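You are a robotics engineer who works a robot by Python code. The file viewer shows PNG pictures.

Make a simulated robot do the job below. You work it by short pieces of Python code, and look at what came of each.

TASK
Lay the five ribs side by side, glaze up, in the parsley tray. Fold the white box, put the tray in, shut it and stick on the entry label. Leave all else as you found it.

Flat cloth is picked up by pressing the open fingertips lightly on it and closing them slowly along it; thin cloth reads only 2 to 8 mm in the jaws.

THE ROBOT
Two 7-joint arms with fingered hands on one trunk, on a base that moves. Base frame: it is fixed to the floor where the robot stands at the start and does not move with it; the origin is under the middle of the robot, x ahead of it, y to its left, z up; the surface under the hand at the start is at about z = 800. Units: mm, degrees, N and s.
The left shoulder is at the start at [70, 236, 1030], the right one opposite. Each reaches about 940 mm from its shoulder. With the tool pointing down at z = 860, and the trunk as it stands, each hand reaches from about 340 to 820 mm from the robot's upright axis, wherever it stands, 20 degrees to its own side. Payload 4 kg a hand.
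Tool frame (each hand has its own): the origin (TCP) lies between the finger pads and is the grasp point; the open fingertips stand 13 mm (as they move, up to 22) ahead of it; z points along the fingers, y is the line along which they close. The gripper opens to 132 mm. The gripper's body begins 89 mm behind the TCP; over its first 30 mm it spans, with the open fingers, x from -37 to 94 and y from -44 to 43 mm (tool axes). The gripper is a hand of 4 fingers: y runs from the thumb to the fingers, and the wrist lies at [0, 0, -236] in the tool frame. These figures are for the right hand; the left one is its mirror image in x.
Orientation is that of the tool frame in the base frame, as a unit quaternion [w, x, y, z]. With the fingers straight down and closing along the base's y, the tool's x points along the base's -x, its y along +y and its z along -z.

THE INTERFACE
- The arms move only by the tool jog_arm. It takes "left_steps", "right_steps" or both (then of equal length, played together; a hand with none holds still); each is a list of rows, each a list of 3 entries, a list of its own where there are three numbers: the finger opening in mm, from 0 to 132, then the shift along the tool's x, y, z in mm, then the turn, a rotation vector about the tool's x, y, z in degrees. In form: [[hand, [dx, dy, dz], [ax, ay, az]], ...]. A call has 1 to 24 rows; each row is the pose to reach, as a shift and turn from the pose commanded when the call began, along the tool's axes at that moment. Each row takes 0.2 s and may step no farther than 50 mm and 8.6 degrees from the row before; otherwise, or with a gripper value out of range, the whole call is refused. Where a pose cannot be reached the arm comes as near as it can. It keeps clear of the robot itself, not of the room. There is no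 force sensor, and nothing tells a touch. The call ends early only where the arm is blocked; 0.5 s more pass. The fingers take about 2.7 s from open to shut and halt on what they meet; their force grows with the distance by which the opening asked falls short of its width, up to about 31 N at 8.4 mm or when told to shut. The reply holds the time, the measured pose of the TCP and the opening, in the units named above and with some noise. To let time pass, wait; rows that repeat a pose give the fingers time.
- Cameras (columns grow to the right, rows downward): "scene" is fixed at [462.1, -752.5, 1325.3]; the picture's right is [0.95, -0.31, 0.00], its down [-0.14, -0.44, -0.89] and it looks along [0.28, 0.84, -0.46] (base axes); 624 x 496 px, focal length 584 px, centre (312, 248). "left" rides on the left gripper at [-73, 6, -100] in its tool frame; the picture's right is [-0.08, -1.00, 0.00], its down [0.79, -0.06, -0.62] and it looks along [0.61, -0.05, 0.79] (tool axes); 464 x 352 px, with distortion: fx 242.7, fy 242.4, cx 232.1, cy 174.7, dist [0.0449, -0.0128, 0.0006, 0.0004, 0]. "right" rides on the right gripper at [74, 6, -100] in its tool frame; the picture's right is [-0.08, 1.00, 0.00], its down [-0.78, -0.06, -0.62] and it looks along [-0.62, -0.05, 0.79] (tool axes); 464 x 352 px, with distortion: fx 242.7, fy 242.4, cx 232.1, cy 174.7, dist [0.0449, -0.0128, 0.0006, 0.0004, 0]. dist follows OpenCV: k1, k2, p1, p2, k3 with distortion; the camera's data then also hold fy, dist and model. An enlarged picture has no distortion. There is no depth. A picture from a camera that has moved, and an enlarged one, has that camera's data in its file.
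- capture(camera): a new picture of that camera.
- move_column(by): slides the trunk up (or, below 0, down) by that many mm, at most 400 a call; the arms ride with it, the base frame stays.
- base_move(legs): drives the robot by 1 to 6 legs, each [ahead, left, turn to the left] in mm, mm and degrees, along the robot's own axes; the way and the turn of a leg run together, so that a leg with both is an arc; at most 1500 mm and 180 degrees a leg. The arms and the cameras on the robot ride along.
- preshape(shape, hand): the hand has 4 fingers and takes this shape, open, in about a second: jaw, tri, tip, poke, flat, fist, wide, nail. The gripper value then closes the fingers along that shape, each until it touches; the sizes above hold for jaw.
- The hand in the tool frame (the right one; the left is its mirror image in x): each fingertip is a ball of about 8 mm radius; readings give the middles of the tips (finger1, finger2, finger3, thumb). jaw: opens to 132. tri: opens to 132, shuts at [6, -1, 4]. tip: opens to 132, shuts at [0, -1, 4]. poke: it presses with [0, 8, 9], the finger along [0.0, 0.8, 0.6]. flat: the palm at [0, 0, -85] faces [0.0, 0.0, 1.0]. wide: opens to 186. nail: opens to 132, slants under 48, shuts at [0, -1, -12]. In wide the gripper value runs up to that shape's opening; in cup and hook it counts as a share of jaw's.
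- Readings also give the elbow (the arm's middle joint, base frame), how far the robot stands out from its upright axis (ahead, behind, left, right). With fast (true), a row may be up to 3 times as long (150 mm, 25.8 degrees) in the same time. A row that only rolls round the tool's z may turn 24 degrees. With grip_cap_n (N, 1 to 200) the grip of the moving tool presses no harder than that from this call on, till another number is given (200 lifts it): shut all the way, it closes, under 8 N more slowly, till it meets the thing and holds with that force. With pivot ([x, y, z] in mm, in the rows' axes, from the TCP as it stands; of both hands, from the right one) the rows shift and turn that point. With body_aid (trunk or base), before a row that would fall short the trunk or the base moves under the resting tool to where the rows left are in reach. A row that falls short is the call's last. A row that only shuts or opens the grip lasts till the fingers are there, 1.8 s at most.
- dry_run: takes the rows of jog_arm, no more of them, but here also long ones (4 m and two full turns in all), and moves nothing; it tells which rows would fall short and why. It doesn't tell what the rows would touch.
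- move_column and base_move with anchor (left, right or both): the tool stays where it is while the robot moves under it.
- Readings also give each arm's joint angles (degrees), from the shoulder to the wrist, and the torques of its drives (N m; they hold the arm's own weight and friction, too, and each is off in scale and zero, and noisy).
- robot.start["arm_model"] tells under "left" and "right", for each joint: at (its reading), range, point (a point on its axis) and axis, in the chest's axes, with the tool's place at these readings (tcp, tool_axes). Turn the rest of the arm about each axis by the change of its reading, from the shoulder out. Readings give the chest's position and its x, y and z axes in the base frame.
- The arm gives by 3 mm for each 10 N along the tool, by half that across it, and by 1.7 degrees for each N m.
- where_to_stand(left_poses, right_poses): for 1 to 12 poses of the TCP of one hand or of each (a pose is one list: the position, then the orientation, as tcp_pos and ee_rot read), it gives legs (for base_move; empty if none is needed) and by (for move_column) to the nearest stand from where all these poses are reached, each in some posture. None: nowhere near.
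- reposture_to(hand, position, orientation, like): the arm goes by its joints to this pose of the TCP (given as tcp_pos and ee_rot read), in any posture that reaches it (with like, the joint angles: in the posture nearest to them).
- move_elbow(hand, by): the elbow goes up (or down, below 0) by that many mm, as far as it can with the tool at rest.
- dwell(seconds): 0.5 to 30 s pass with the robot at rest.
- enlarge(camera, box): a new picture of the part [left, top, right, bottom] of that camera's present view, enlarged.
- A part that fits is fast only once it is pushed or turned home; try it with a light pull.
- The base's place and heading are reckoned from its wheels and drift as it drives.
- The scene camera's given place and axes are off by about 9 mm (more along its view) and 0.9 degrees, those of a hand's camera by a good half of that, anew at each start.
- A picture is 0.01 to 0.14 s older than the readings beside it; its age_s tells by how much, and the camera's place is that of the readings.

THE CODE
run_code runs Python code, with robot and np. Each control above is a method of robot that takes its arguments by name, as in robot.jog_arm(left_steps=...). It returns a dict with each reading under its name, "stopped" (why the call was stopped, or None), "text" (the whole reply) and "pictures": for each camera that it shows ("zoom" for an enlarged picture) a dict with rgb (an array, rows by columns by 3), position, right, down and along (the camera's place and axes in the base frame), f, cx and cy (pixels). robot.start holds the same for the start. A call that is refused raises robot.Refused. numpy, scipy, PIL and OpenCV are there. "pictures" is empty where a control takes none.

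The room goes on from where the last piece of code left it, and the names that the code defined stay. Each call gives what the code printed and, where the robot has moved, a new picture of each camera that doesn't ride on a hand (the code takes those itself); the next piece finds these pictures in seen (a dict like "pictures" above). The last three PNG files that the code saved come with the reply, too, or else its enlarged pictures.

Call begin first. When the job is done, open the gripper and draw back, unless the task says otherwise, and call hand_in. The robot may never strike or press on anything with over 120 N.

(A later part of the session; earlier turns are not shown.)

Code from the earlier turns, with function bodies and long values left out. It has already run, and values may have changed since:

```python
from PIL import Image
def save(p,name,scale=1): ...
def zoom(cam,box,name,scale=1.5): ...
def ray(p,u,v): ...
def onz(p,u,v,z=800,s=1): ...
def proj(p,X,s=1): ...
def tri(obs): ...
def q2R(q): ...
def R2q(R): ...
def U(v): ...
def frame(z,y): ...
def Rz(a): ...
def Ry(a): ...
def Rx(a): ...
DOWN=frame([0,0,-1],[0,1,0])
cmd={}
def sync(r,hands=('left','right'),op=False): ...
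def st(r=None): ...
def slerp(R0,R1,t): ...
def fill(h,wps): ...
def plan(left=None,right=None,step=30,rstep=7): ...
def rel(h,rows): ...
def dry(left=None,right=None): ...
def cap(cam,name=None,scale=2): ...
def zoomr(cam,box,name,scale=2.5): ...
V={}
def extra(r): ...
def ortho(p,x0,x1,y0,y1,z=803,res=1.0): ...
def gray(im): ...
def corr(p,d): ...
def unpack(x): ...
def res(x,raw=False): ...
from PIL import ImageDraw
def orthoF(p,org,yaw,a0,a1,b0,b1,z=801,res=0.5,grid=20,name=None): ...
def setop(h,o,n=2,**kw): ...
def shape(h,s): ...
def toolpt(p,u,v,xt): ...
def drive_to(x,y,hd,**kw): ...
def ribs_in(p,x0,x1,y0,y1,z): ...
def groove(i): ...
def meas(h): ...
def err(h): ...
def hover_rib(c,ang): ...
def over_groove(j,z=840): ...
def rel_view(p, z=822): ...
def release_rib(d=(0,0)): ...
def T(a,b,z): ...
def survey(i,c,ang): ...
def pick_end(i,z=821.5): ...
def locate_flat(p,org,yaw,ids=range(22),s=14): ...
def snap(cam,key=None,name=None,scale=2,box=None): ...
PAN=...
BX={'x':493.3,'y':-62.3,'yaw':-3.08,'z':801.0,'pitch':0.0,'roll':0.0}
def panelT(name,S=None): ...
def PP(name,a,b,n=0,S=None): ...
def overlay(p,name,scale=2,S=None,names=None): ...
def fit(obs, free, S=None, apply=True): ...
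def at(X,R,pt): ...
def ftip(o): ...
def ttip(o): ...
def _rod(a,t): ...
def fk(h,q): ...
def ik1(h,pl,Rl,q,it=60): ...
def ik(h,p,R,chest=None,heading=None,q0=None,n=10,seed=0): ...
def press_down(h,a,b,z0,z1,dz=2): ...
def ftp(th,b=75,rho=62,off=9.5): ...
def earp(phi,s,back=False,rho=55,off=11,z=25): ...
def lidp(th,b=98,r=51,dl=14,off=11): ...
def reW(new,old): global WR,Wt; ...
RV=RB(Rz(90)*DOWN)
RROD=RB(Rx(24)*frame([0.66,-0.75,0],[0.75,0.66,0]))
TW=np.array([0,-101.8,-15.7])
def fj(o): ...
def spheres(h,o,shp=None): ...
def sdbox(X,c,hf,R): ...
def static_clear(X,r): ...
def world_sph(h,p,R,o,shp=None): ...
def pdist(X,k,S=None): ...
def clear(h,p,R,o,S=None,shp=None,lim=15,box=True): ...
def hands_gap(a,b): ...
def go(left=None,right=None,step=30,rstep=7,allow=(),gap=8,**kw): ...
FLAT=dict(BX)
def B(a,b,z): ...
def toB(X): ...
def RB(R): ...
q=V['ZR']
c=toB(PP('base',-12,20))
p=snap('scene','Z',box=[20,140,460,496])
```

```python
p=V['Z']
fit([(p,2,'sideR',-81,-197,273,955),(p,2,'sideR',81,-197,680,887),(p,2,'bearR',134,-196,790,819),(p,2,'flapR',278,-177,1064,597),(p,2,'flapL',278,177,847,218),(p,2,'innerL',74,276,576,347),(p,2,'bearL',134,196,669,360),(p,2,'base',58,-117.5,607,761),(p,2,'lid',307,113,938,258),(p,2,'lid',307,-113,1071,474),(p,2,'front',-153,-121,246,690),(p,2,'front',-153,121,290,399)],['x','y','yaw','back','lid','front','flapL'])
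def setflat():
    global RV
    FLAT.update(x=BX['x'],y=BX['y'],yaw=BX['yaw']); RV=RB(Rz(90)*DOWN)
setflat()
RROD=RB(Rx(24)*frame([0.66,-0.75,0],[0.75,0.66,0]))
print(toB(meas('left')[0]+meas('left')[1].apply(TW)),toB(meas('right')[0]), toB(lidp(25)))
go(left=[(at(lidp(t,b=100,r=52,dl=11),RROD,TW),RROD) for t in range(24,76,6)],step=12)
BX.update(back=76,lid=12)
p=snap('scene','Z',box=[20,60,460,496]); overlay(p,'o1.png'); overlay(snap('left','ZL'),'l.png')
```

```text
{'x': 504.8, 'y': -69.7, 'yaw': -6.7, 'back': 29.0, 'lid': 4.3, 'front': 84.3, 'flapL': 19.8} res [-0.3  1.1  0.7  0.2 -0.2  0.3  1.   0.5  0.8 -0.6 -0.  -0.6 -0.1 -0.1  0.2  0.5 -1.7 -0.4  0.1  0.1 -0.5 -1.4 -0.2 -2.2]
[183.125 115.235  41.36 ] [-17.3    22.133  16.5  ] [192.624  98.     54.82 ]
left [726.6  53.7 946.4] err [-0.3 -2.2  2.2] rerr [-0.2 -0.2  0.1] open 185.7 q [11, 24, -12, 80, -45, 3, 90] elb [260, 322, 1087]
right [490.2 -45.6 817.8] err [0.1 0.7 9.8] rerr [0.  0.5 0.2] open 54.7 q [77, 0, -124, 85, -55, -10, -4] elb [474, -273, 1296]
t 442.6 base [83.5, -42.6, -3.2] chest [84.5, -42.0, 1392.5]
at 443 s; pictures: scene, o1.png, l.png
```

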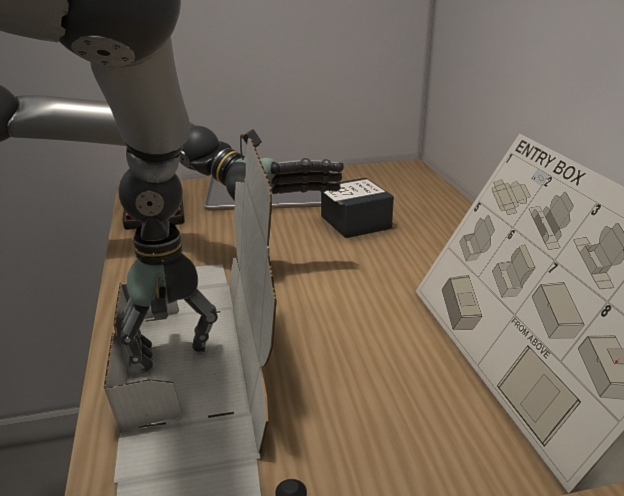

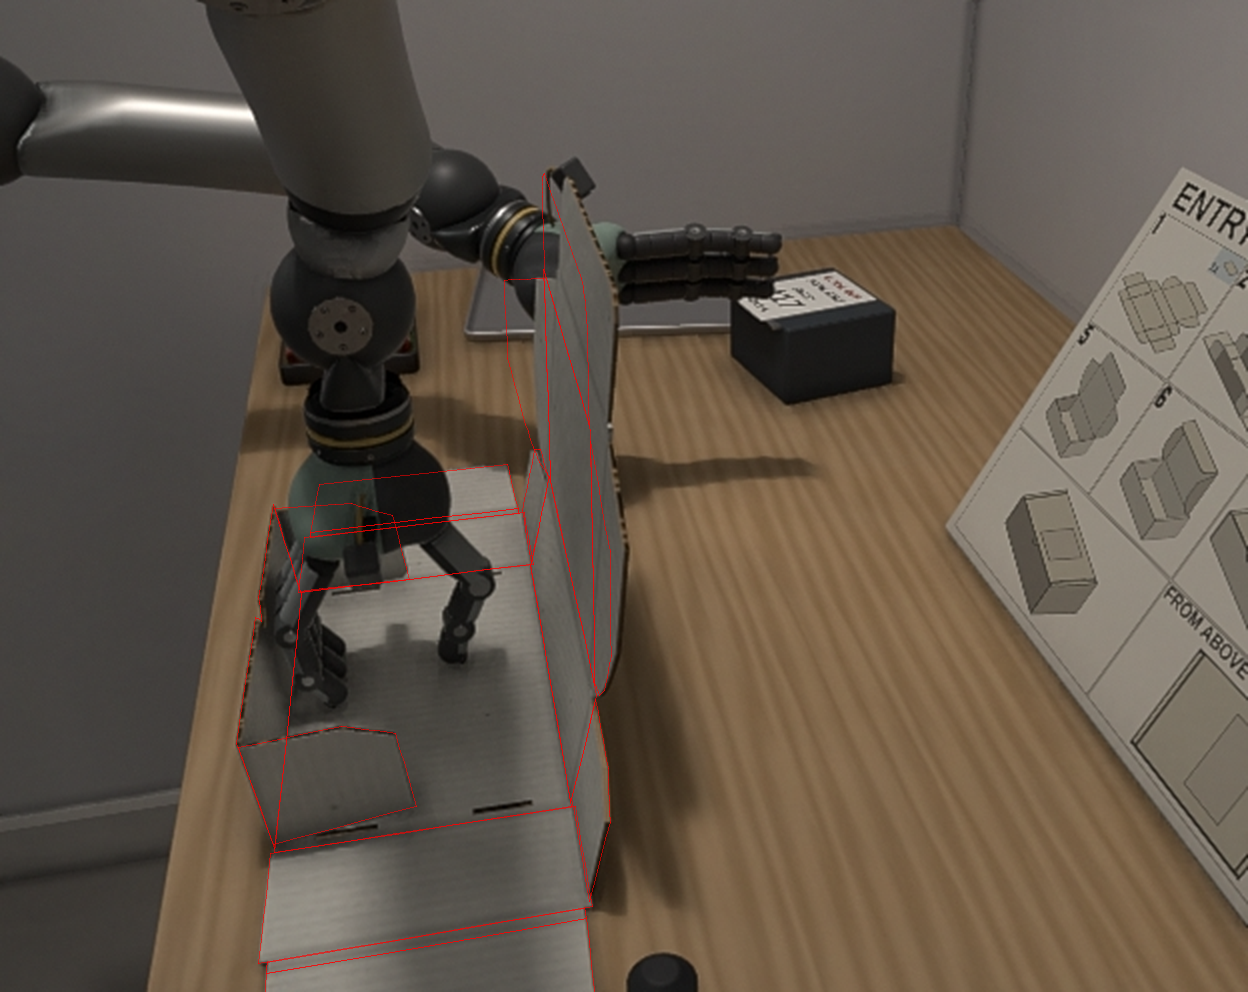

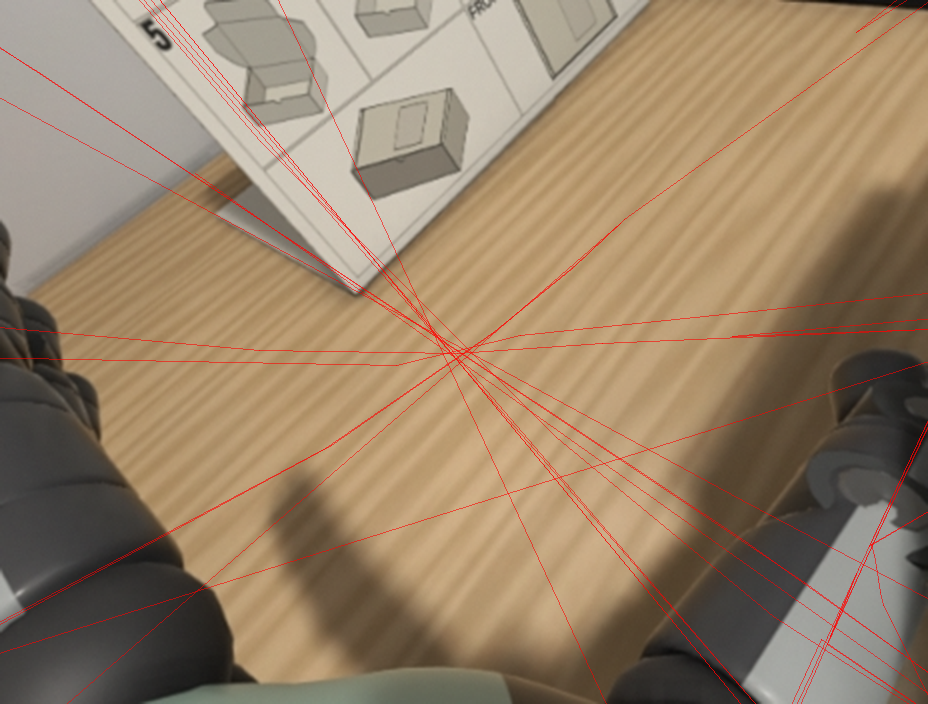

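```python
def overlay(p,name,scale=2,S=None,names=None):
    im=Image.fromarray(p['rgb'].astype(np.uint8)); im=im.resize((int(im.width*scale),int(im.height*scale)),Image.LANCZOS); d=ImageDraw.Draw(im,'RGBA')
    for k in (names or PAN):
        poly=PAN[k][3]; pts=[]
        for i in range(len(poly)):
            a_,b_=np.array(poly[i],float),np.array(poly[(i+1)%len(poly)],float)
            pts+=[a_+(b_-a_)*t for t in np.linspace(0,1,12)]
        R,t=panelT(k,S); X=R.apply(np.c_[np.array(pts),np.zeros(len(pts))])+t
        D=X-p['position']; ok=(D@p['along'])>0.52*np.linalg.norm(D,axis=1); uv=proj(p,X,scale)
        for i in range(len(uv)-1):
            if ok[i] and ok[i+1] and np.abs(uv[i:i+2]).max()<4000: d.line([tuple(uv[i]),tuple(uv[i+1])],fill=(255,0,0,150),width=1)
    im.save(name)
go(left=[(at(lidp(t,b=100,r=52,dl=11),RROD,TW),RROD) for t in (78,84)],step=12,quiet=True)
robot.dwell(seconds=1)
go(left=[(at(lidp(t,b=100,r=52,dl=11),RROD,TW),RROD) for t in (75,65,55,45,40)],step=14,quiet=True)
RS=RB(Rx(35)*Rz(90)*DOWN); print(RS.apply([0,0,1]))
S2=dict(BX,back=138,lid=10)
for a_,b_,o_ in ((-28,-165,80),(-35,-165,70),(-35,-175,60),(-40,-180,50)): print(a_,b_,o_,clear('right',B(a_,b_,10),RS,o_,S=S2,lim=25))
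BX.update(back=55,lid=0,flapL=0)
p=snap('scene','Z',box=[20,60,460,496]); overlay(p,'o1.png')
```

```text
[ 0.067  0.57  -0.819]
-28 -165 80 {'table': (-13, 'fT'), 'base': (18, 'fT'), 'front': (14, 'fT'), 'fearR': (12, 'fT'), 'bearR': (-4, 't1'), 'sideR': (-10, 'f2'), 'spineR': (1, 'f2'), 'innerR': (6, 'f2'), 'flapR': (5, 'body')}
-35 -165 70 {'table': (-13, 'fT'), 'base': (18, 'fT'), 'front': (13, 'fT'), 'fearR': (12, 'fT'), 'bearR': (2, 't1'), 'sideR': (-8, 'f2'), 'spineR': (2, 'f2'), 'innerR': (9, 'f2'), 'flapR': (4, 'body')}
-35 -175 60 {'table': (-13, 'fT'), 'front': (24, 'fT'), 'fearR': (22, 'fT'), 'bearR': (6, 't1'), 'sideR': (-11, 'f2'), 'spineR': (-8, 'f2'), 'innerR': (-2, 'f2'), 'flapR': (14, 'body')}
-40 -180 50 {'table': (-13, 'fT'), 'bearR': (14, 't1'), 'sideR': (-8, 'f2'), 'spineR': (-8, 'f2'), 'innerR': (-6, 'f2'), 'flapR': (19, 'body')}
at 447 s; pictures: scene, o1.png
```

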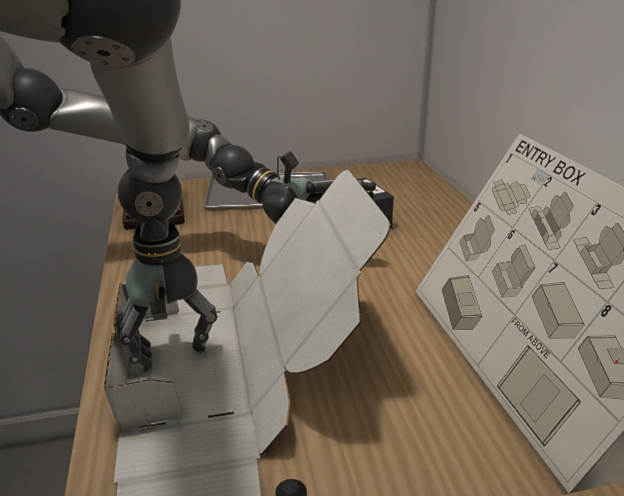

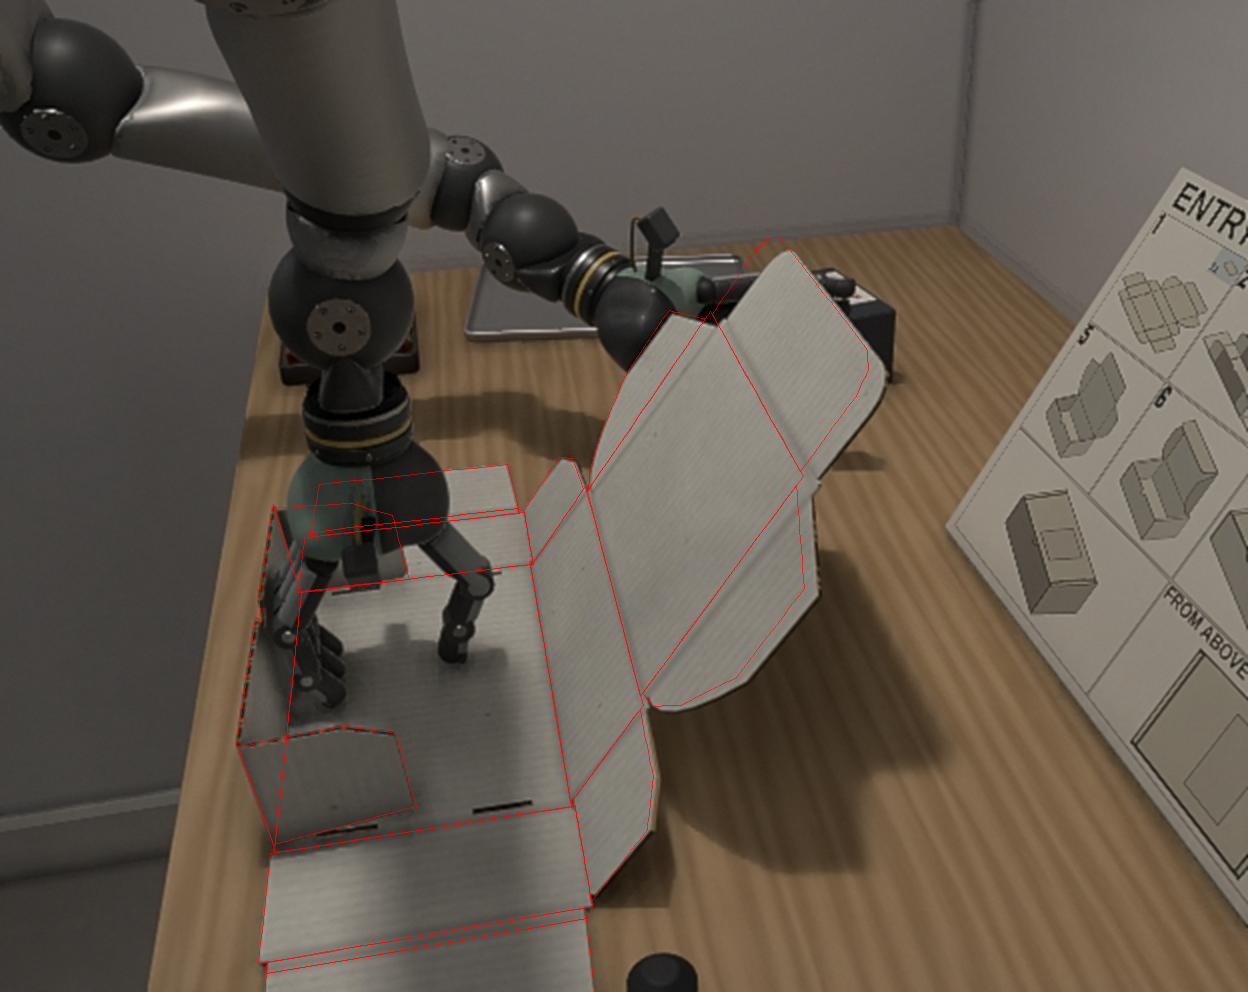

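```python
print(clear('right',B(0,-240,14),RV,110,S=S2,lim=30))
go(right=[(cmd['right'][0]+[0,0,20],None),(B(-17,22,115),RV),(B(-25,-150,125),RV,80),(B(0,-240,110),RV,110),(B(0,-240,30),RV)],step=22,quiet=True)
go(right=[(B(0,-240,4),RV)],step=6)
go(left=[(at(lidp(t,b=100,r=52,dl=10),RROD,TW),RROD) for t in range(46,101,6)],step=12)
BX.update(back=102,lid=9)
p=snap('scene','Z',box=[20,60,460,496]); overlay(p,'o1.png'); overlay(snap('right','ZR'),'r.png')
```

```text
{'table': (3, 'fT'), 'sideR': (13, 'fT'), 'spineR': (7, 'fT'), 'innerR': (0, 'fT'), 'flapR': (28, 'f0')}
left [783.8  47.8 904.2] err [-0.5 -1.4 -0.4] rerr [ 0.1 -0.2  0.2] open 185.8 q [25, 21, -18, 56, -44, 11, 82] elb [333, 290, 1107]
right [ 475.9 -308.5  815.9] err [-0.9 -0.4 10.9] rerr [0.  0.3 0.1] open 109.3 q [77, 42, -125, 102, -49, -18, -30] elb [391, -507, 1311]
t 454.6 base [83.4, -42.7, -3.2] chest [82.5, -41.5, 1393.1]
left [666.5  61.5 948.1] err [-0.4 -1.5 -1. ] rerr [-0.1  0.   0.1] open 185.8 q [0, 26, -8, 92, -44, 1, 92] elb [204, 336, 1084]
right [ 476.4 -308.1  816.2] err [-0.4 -0.  11.2] rerr [-0.1  0.3  0.4] open 110.4 q [77, 41, -125, 102, -49, -17, -30] elb [392, -507, 1311]
t 459.7 base [83.5, -42.7, -3.2] chest [82.1, -41.2, 1392.7]
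at 460 s; pictures: scene, o1.png, r.png
```

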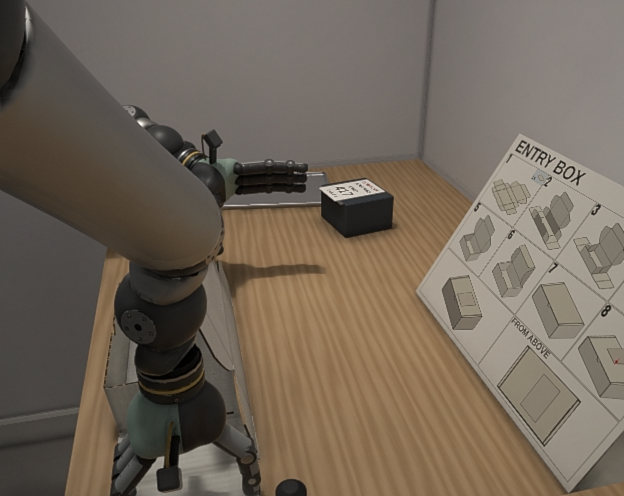

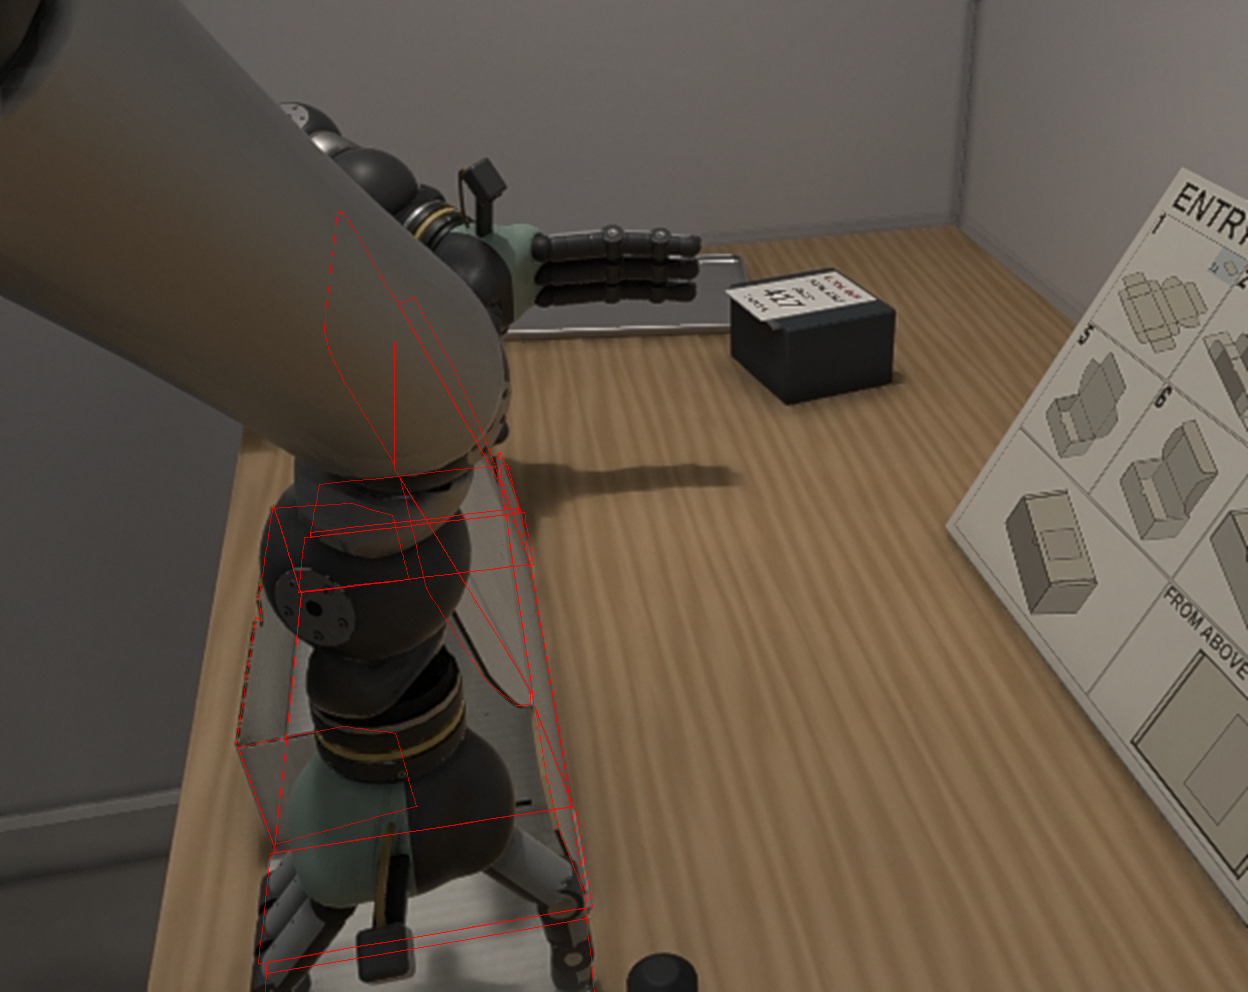

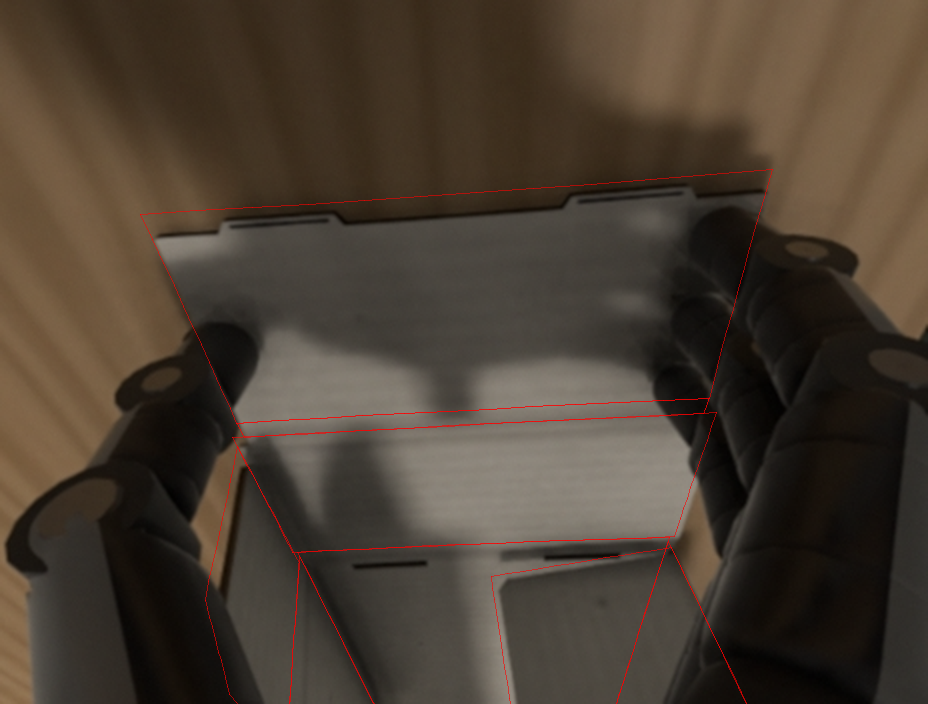

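```python
import inspect
print(BX)
print(st())
```

```text
{'x': 504.8, 'y': -69.7, 'yaw': -6.7, 'z': 801.5, 'pitch': 0, 'roll': 0, 'front': 84.3, 'back': 102, 'lid': 9, 'tuck': 0.0, 'fearL': 100.2, 'bearL': 0.0, 'sideL': 0, 'spineL': 0.0, 'innerL': 0.0, 'flapL': 0, 'fearR': 93.2, 'bearR': 0.0, 'sideR': 0, 'spineR': 0.0, 'innerR': 0.0, 'flapR': 0.0}
left [666.5  61.5 948.1] err [-0.4 -1.5 -1. ] rerr [-0.1  0.   0.1] open 185.8 q [0, 26, -8, 92, -44, 1, 92] elb [204, 336, 1084]
right [ 476.4 -308.1  816.2] err [-0.4 -0.  11.2] rerr [-0.1  0.3  0.4] open 110.4 q [77, 41, -125, 102, -49, -17, -30] elb [392, -507, 1311]
t 459.7 base [83.5, -42.7, -3.2] chest [82.1, -41.2, 1392.7]
None
at 460 s; pictures: none, as the robot has not moved
```

```python
go(left=[(at(lidp(t,b=100,r=52,dl=10),RROD,TW),RROD,186) for t in (106,112,118,124)],rstep=7,step=12)
st()
p=snap('scene','s',None); overlay(p,'o1.png',2,S=dict(BX,back=124,lid=10))
p=snap('right','r',None); overlay(p,'o2.png',2,S=dict(BX,back=124,lid=10))
```

```text
left [617.   66.4 929.4] err [-0.9 -2.3 -0.6] rerr [-0.1 -0.2  0.2] open 185.8 q [-8, 27, -6, 96, -42, 3, 90] elb [159, 346, 1084]
right [ 478.4 -308.1  817.1] err [ 1.6 -0.  12.1] rerr [-0.1  0.1  0.2] open 109.2 q [77, 42, -125, 102, -49, -18, -30] elb [392, -508, 1314]
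t 461.8 base [83.5, -42.6, -3.2] chest [82.5, -41.8, 1393.2]
left [617.   66.4 929.4] err [-0.9 -2.3 -0.6] rerr [-0.1 -0.2  0.2] open 185.8 q [-8, 27, -6, 96, -42, 3, 90] elb [159, 346, 1084]
right [ 478.4 -308.1  817.1] err [ 1.6 -0.  12.1] rerr [-0.1  0.1  0.2] open 109.2 q [77, 42, -125, 102, -49, -18, -30] elb [392, -508, 1314]
t 461.8 base [83.5, -42.6, -3.2] chest [82.5, -41.8, 1393.2]
at 462 s; pictures: scene, o1.png, o2.png
```

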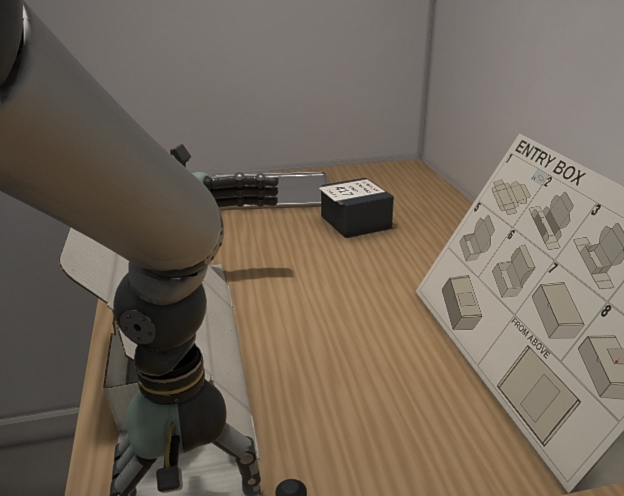

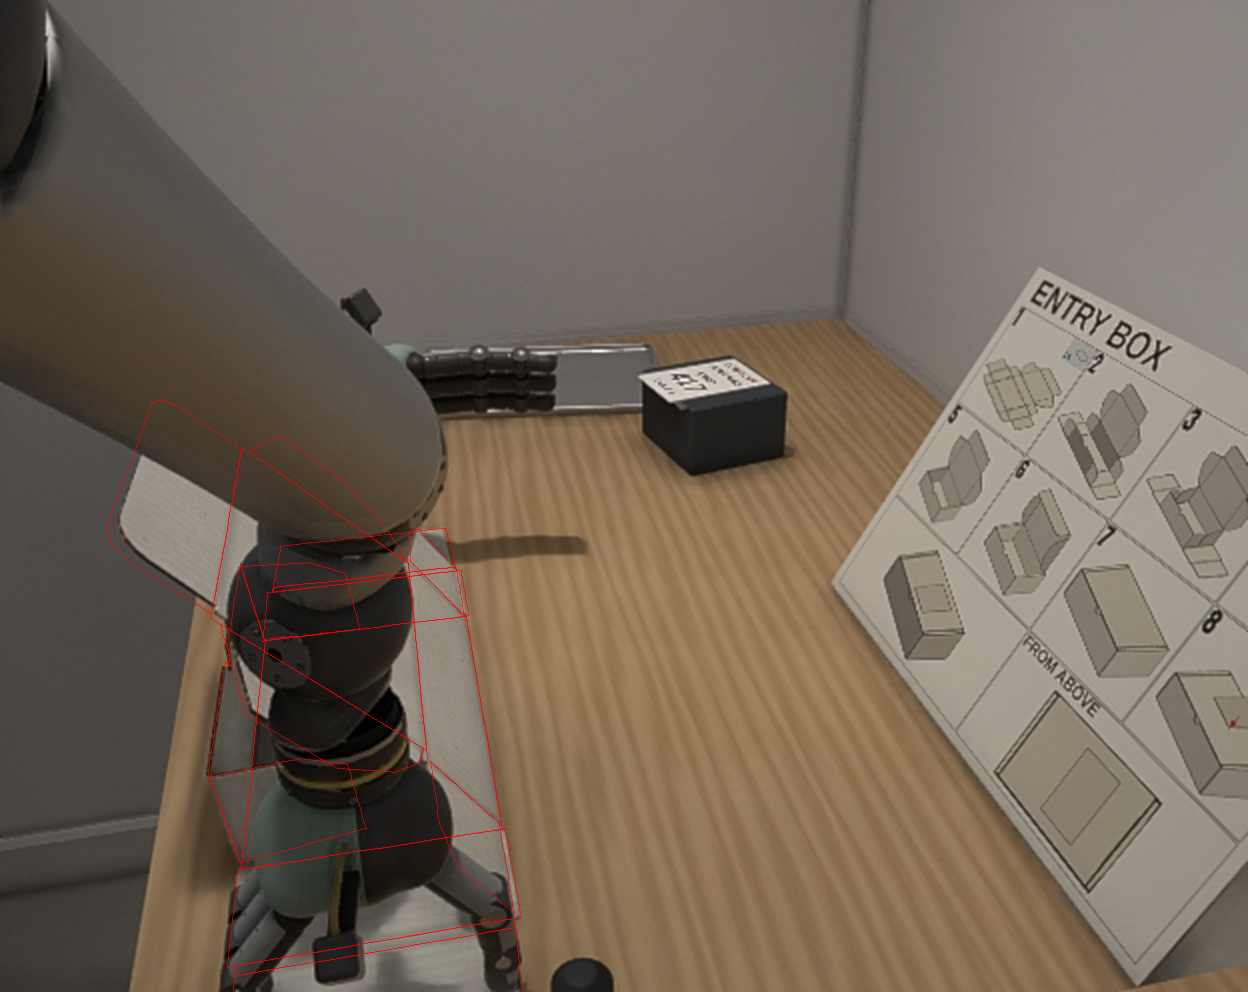

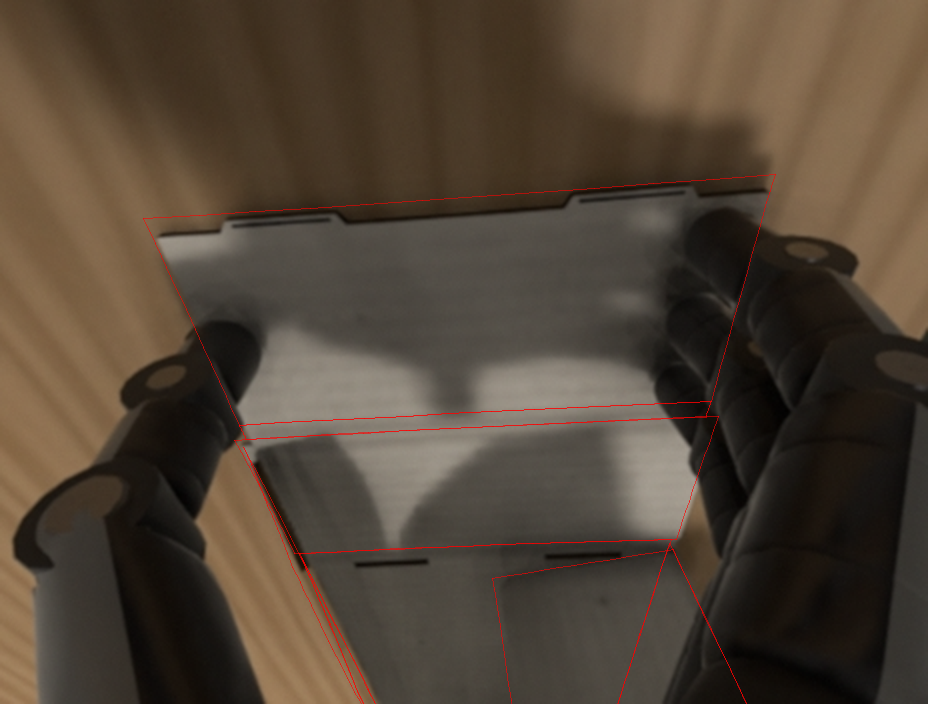

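```python
go(left=[(at(lidp(t,b=100,r=52,dl=10),RROD,TW),RROD,186) for t in (128,132,135)],rstep=7,step=10)
p=snap('scene','s',None); overlay(p,'o1.png',2,S=dict(BX,back=135,lid=10))
p=snap('right','r',None); overlay(p,'o2.png',2,S=dict(BX,back=135,lid=10))
p=snap('left','l',None); overlay(p,'o3.png',2,S=dict(BX,back=135,lid=10))
```

```text
left [598.6  69.1 914.1] err [-0.4 -1.8 -0.6] rerr [-0.2  0.   0.3] open 185.4 q [-11, 27, -6, 96, -41, 5, 88] elb [143, 345, 1081]
right [ 478.8 -308.   816.9] err [ 2.   0.1 11.9] rerr [-0.1  0.1  0.2] open 109.2 q [77, 41, -125, 102, -49, -18, -30] elb [392, -504, 1309]
t 462.9 base [83.5, -42.7, -3.2] chest [82.6, -41.8, 1393.2]
at 463 s; pictures: scene, o1.png, o2.png, o3.png
```

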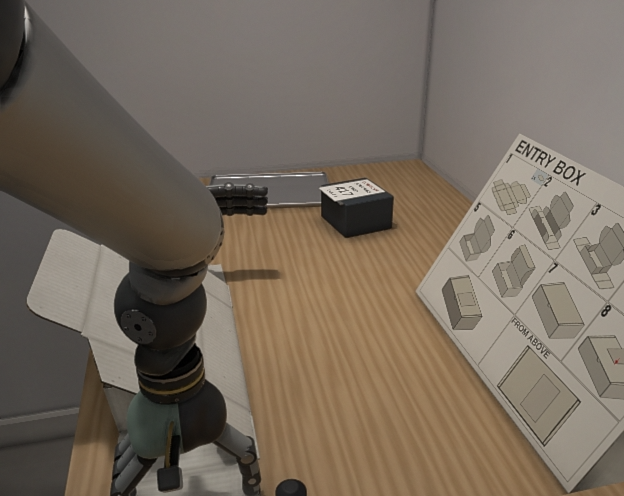

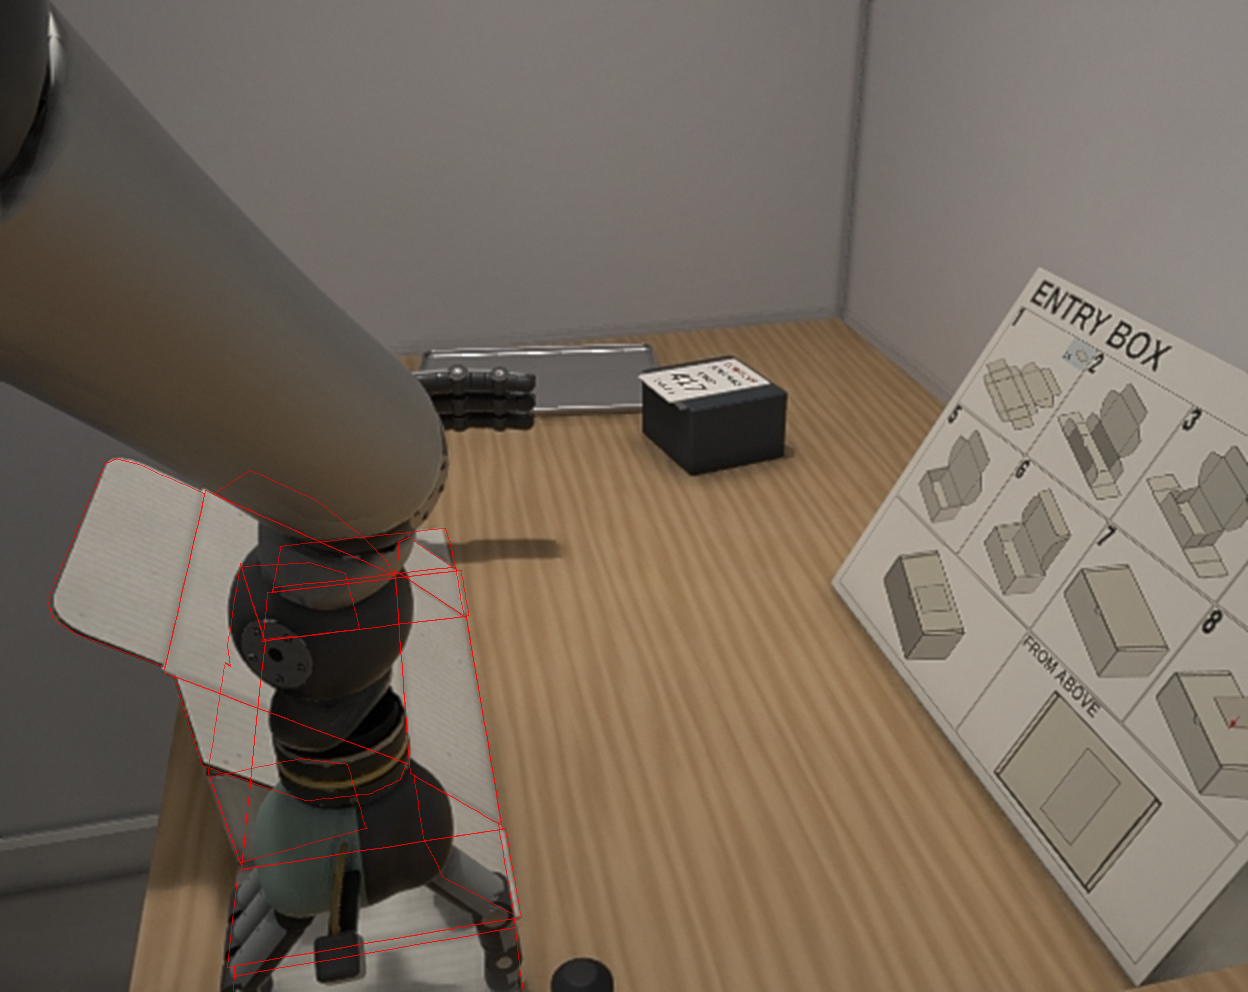

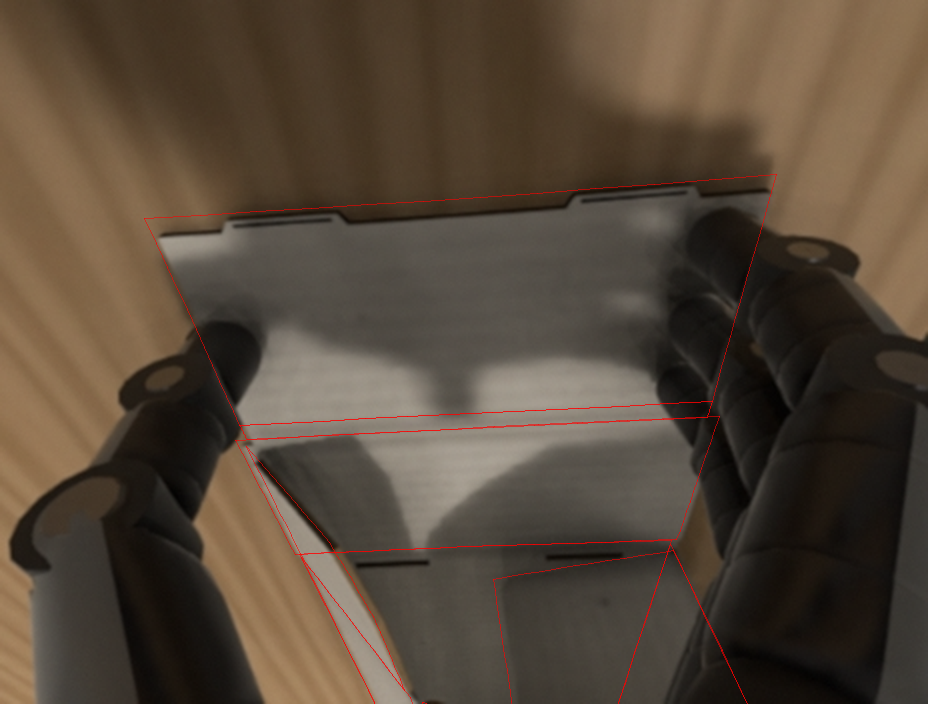

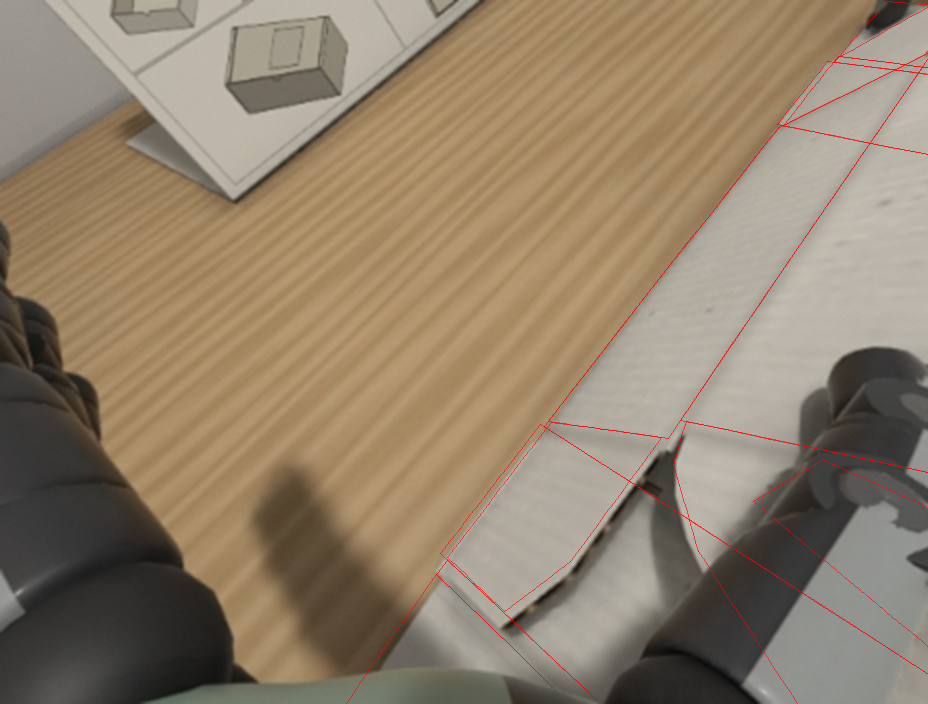

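```python
go(left=[(at(lidp(136.5,b=100,r=52,dl=10),RROD,TW),RROD,186)],step=10)
r=robot.dwell(seconds=1.5)
go(left=[(at(lidp(t,b=100,r=52,dl=10),RROD,TW),RROD,186) for t in (128,120,112,104,96,88,80,72)],rstep=7,step=20)
p=snap('scene','s',None); overlay(p,'o1.png',2,S=dict(BX,back=93,lid=0))
p=snap('right','r',None); overlay(p,'o2.png',2,S=dict(BX,back=93,lid=0))
p=snap('left','l',None); overlay(p,'o3.png',2,S=dict(BX,back=93,lid=0))
```

```text
left [595.9  70.2 913.5] err [-0.8 -1.   1.1] rerr [-0.3  0.3  0.2] open 185.6 q [-11, 27, -6, 96, -41, 5, 88] elb [146, 343, 1083]
right [ 478.6 -308.   817.1] err [ 1.8  0.1 12.1] rerr [-0.1  0.2  0.2] open 110.6 q [77, 41, -125, 102, -49, -17, -30] elb [392, -504, 1309]
t 463.6 base [83.4, -42.6, -3.2] chest [82.2, -41.8, 1393.2]
left [727.5  53.7 943.2] err [-0.3 -2.1 -0.7] rerr [-0.1 -0.1  0. ] open 185.6 q [12, 24, -12, 79, -45, 3, 90] elb [269, 321, 1087]
right [ 478.4 -307.9  816.8] err [ 1.6  0.2 11.8] rerr [0.4 0.2 0.4] open 110.0 q [77, 42, -125, 102, -48, -17, -30] elb [390, -509, 1314]
t 467.2 base [83.5, -42.7, -3.2] chest [83.7, -41.8, 1392.2]
at 467 s; pictures: scene, o1.png, o2.png, o3.png
```

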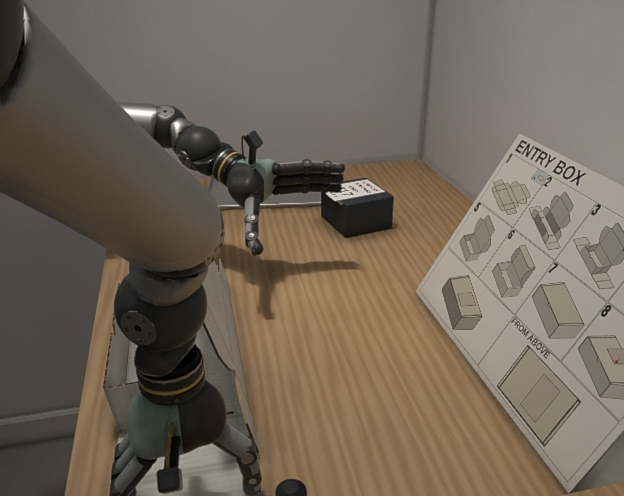

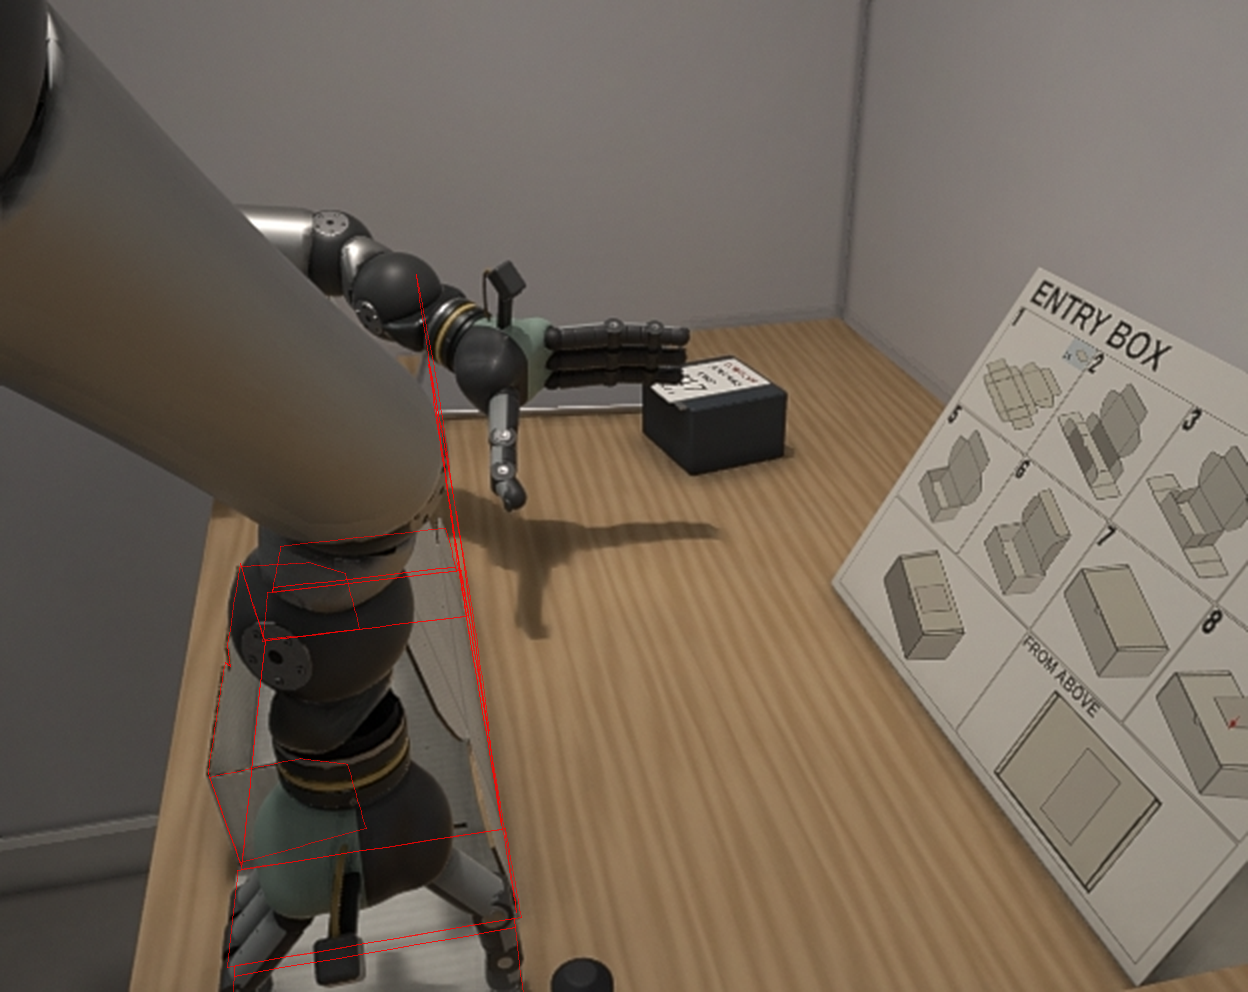

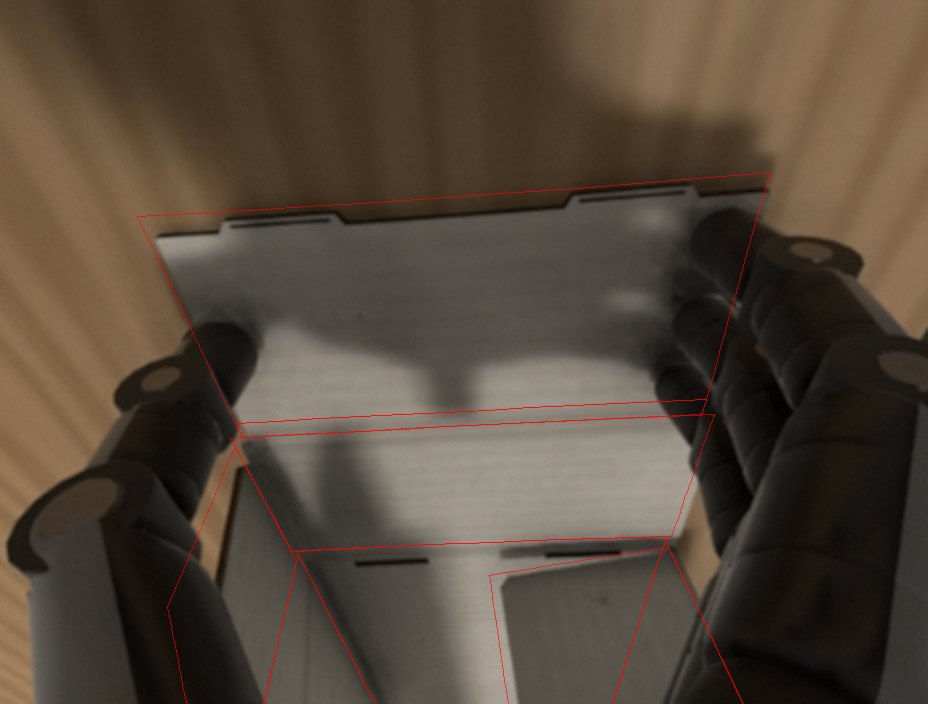

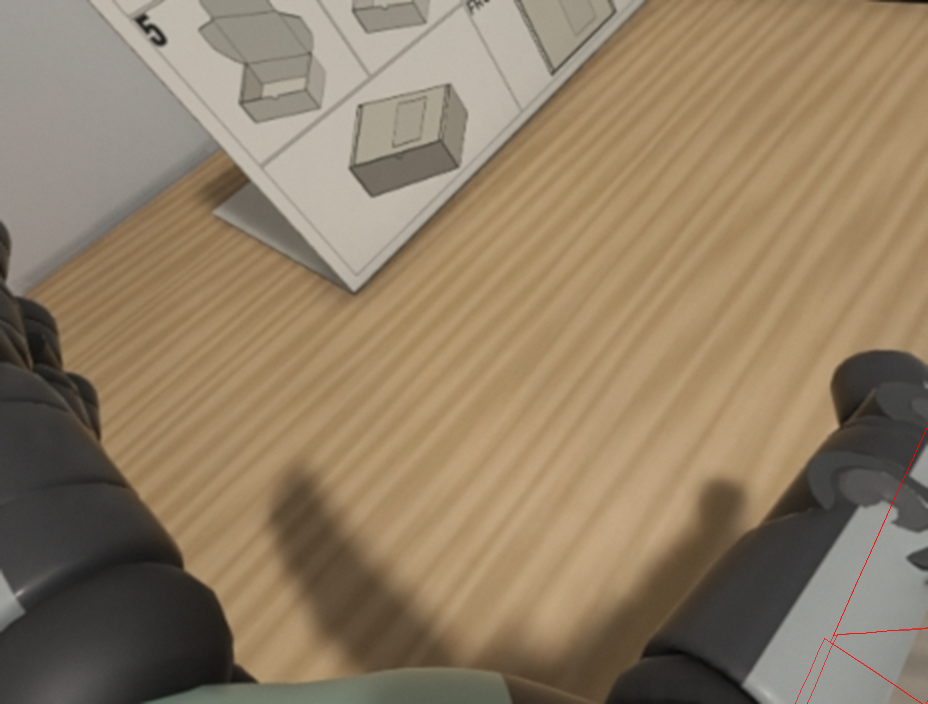

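```python
r=robot.dwell(seconds=3)
p=snap('scene','sz',None,box=(150,230,330,410)); print(p['rgb'].shape)
for k in PAN: print(k,PAN[k])
overlay(p,'o1.png',2,S=dict(BX,back=102,lid=0),names=['back','bearR','lid','flapR','base'])
p=snap('right','r',None); overlay(p,'o2.png',2,S=dict(BX,back=102,lid=0))
```

```text
(496, 624, 3)
base (None, None, None, [(-79, -124), (79, -124), (79, 124), (-79, 124)])
front ('base', (-79, 0), (-1, 0), [(-79, -121), (-153, -121), (-153, -10), (-143, 0), (-153, 10), (-153, 121), (-79, 121)])
back ('base', (79, 0), (1, 0), [(79, -121), (153, -121), (153, 121), (79, 121)])
lid ('back', (153, 0), (1, 0), [(153, -113), (307, -113), (307, 113), (153, 113)])
tuck ('lid', (307, 0), (1, 0), [(307, -108), (356, -108), (370, -102), (376, -88), (376, 88), (370, 102), (356, 108), (307, 108)])
fearL ('front', (0, 121), (0, 1), [(-82, 121), (-82, 197), (-134, 197), (-147, 172), (-150, 121)])
bearL ('back', (0, 121), (0, 1), [(82, 121), (82, 196), (134, 196), (147, 172), (150, 121)])
sideL ('base', (0, 124), (0, 1), [(-81, 124), (-81, 197), (81, 197), (81, 124)])
spineL ('sideL', (0, 197), (0, 1), [(-77, 197), (-77, 204), (77, 204), (77, 197)])
innerL ('spineL', (0, 204), (0, 1), [(-77, 204), (-74, 276), (74, 276), (77, 204)])
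flapL ('lid', (0, 113), (0, 1), [(155, 113), (160, 130), (180, 152), (220, 177), (278, 177), (301, 113)])
fearR ('front', (0, -121), (0, -1), [(-82, -121), (-82, -197), (-134, -197), (-147, -172), (-150, -121)])
bearR ('back', (0, -121), (0, -1), [(82, -121), (82, -196), (134, -196), (147, -172), (150, -121)])
sideR ('base', (0, -124), (0, -1), [(-81, -124), (-81, -197), (81, -197), (81, -124)])
spineR ('sideR', (0, -197), (0, -1), [(-77, -197), (-77, -204), (77, -204), (77, -197)])
innerR ('spineR', (0, -204), (0, -1), [(-77, -204), (-74, -276), (74, -276), (77, -204)])
flapR ('lid', (0, -113), (0, -1), [(155, -113), (160, -130), (180, -152), (220, -177), (278, -177), (301, -113)])
at 470 s; pictures: scene, o1.png, o2.png
```

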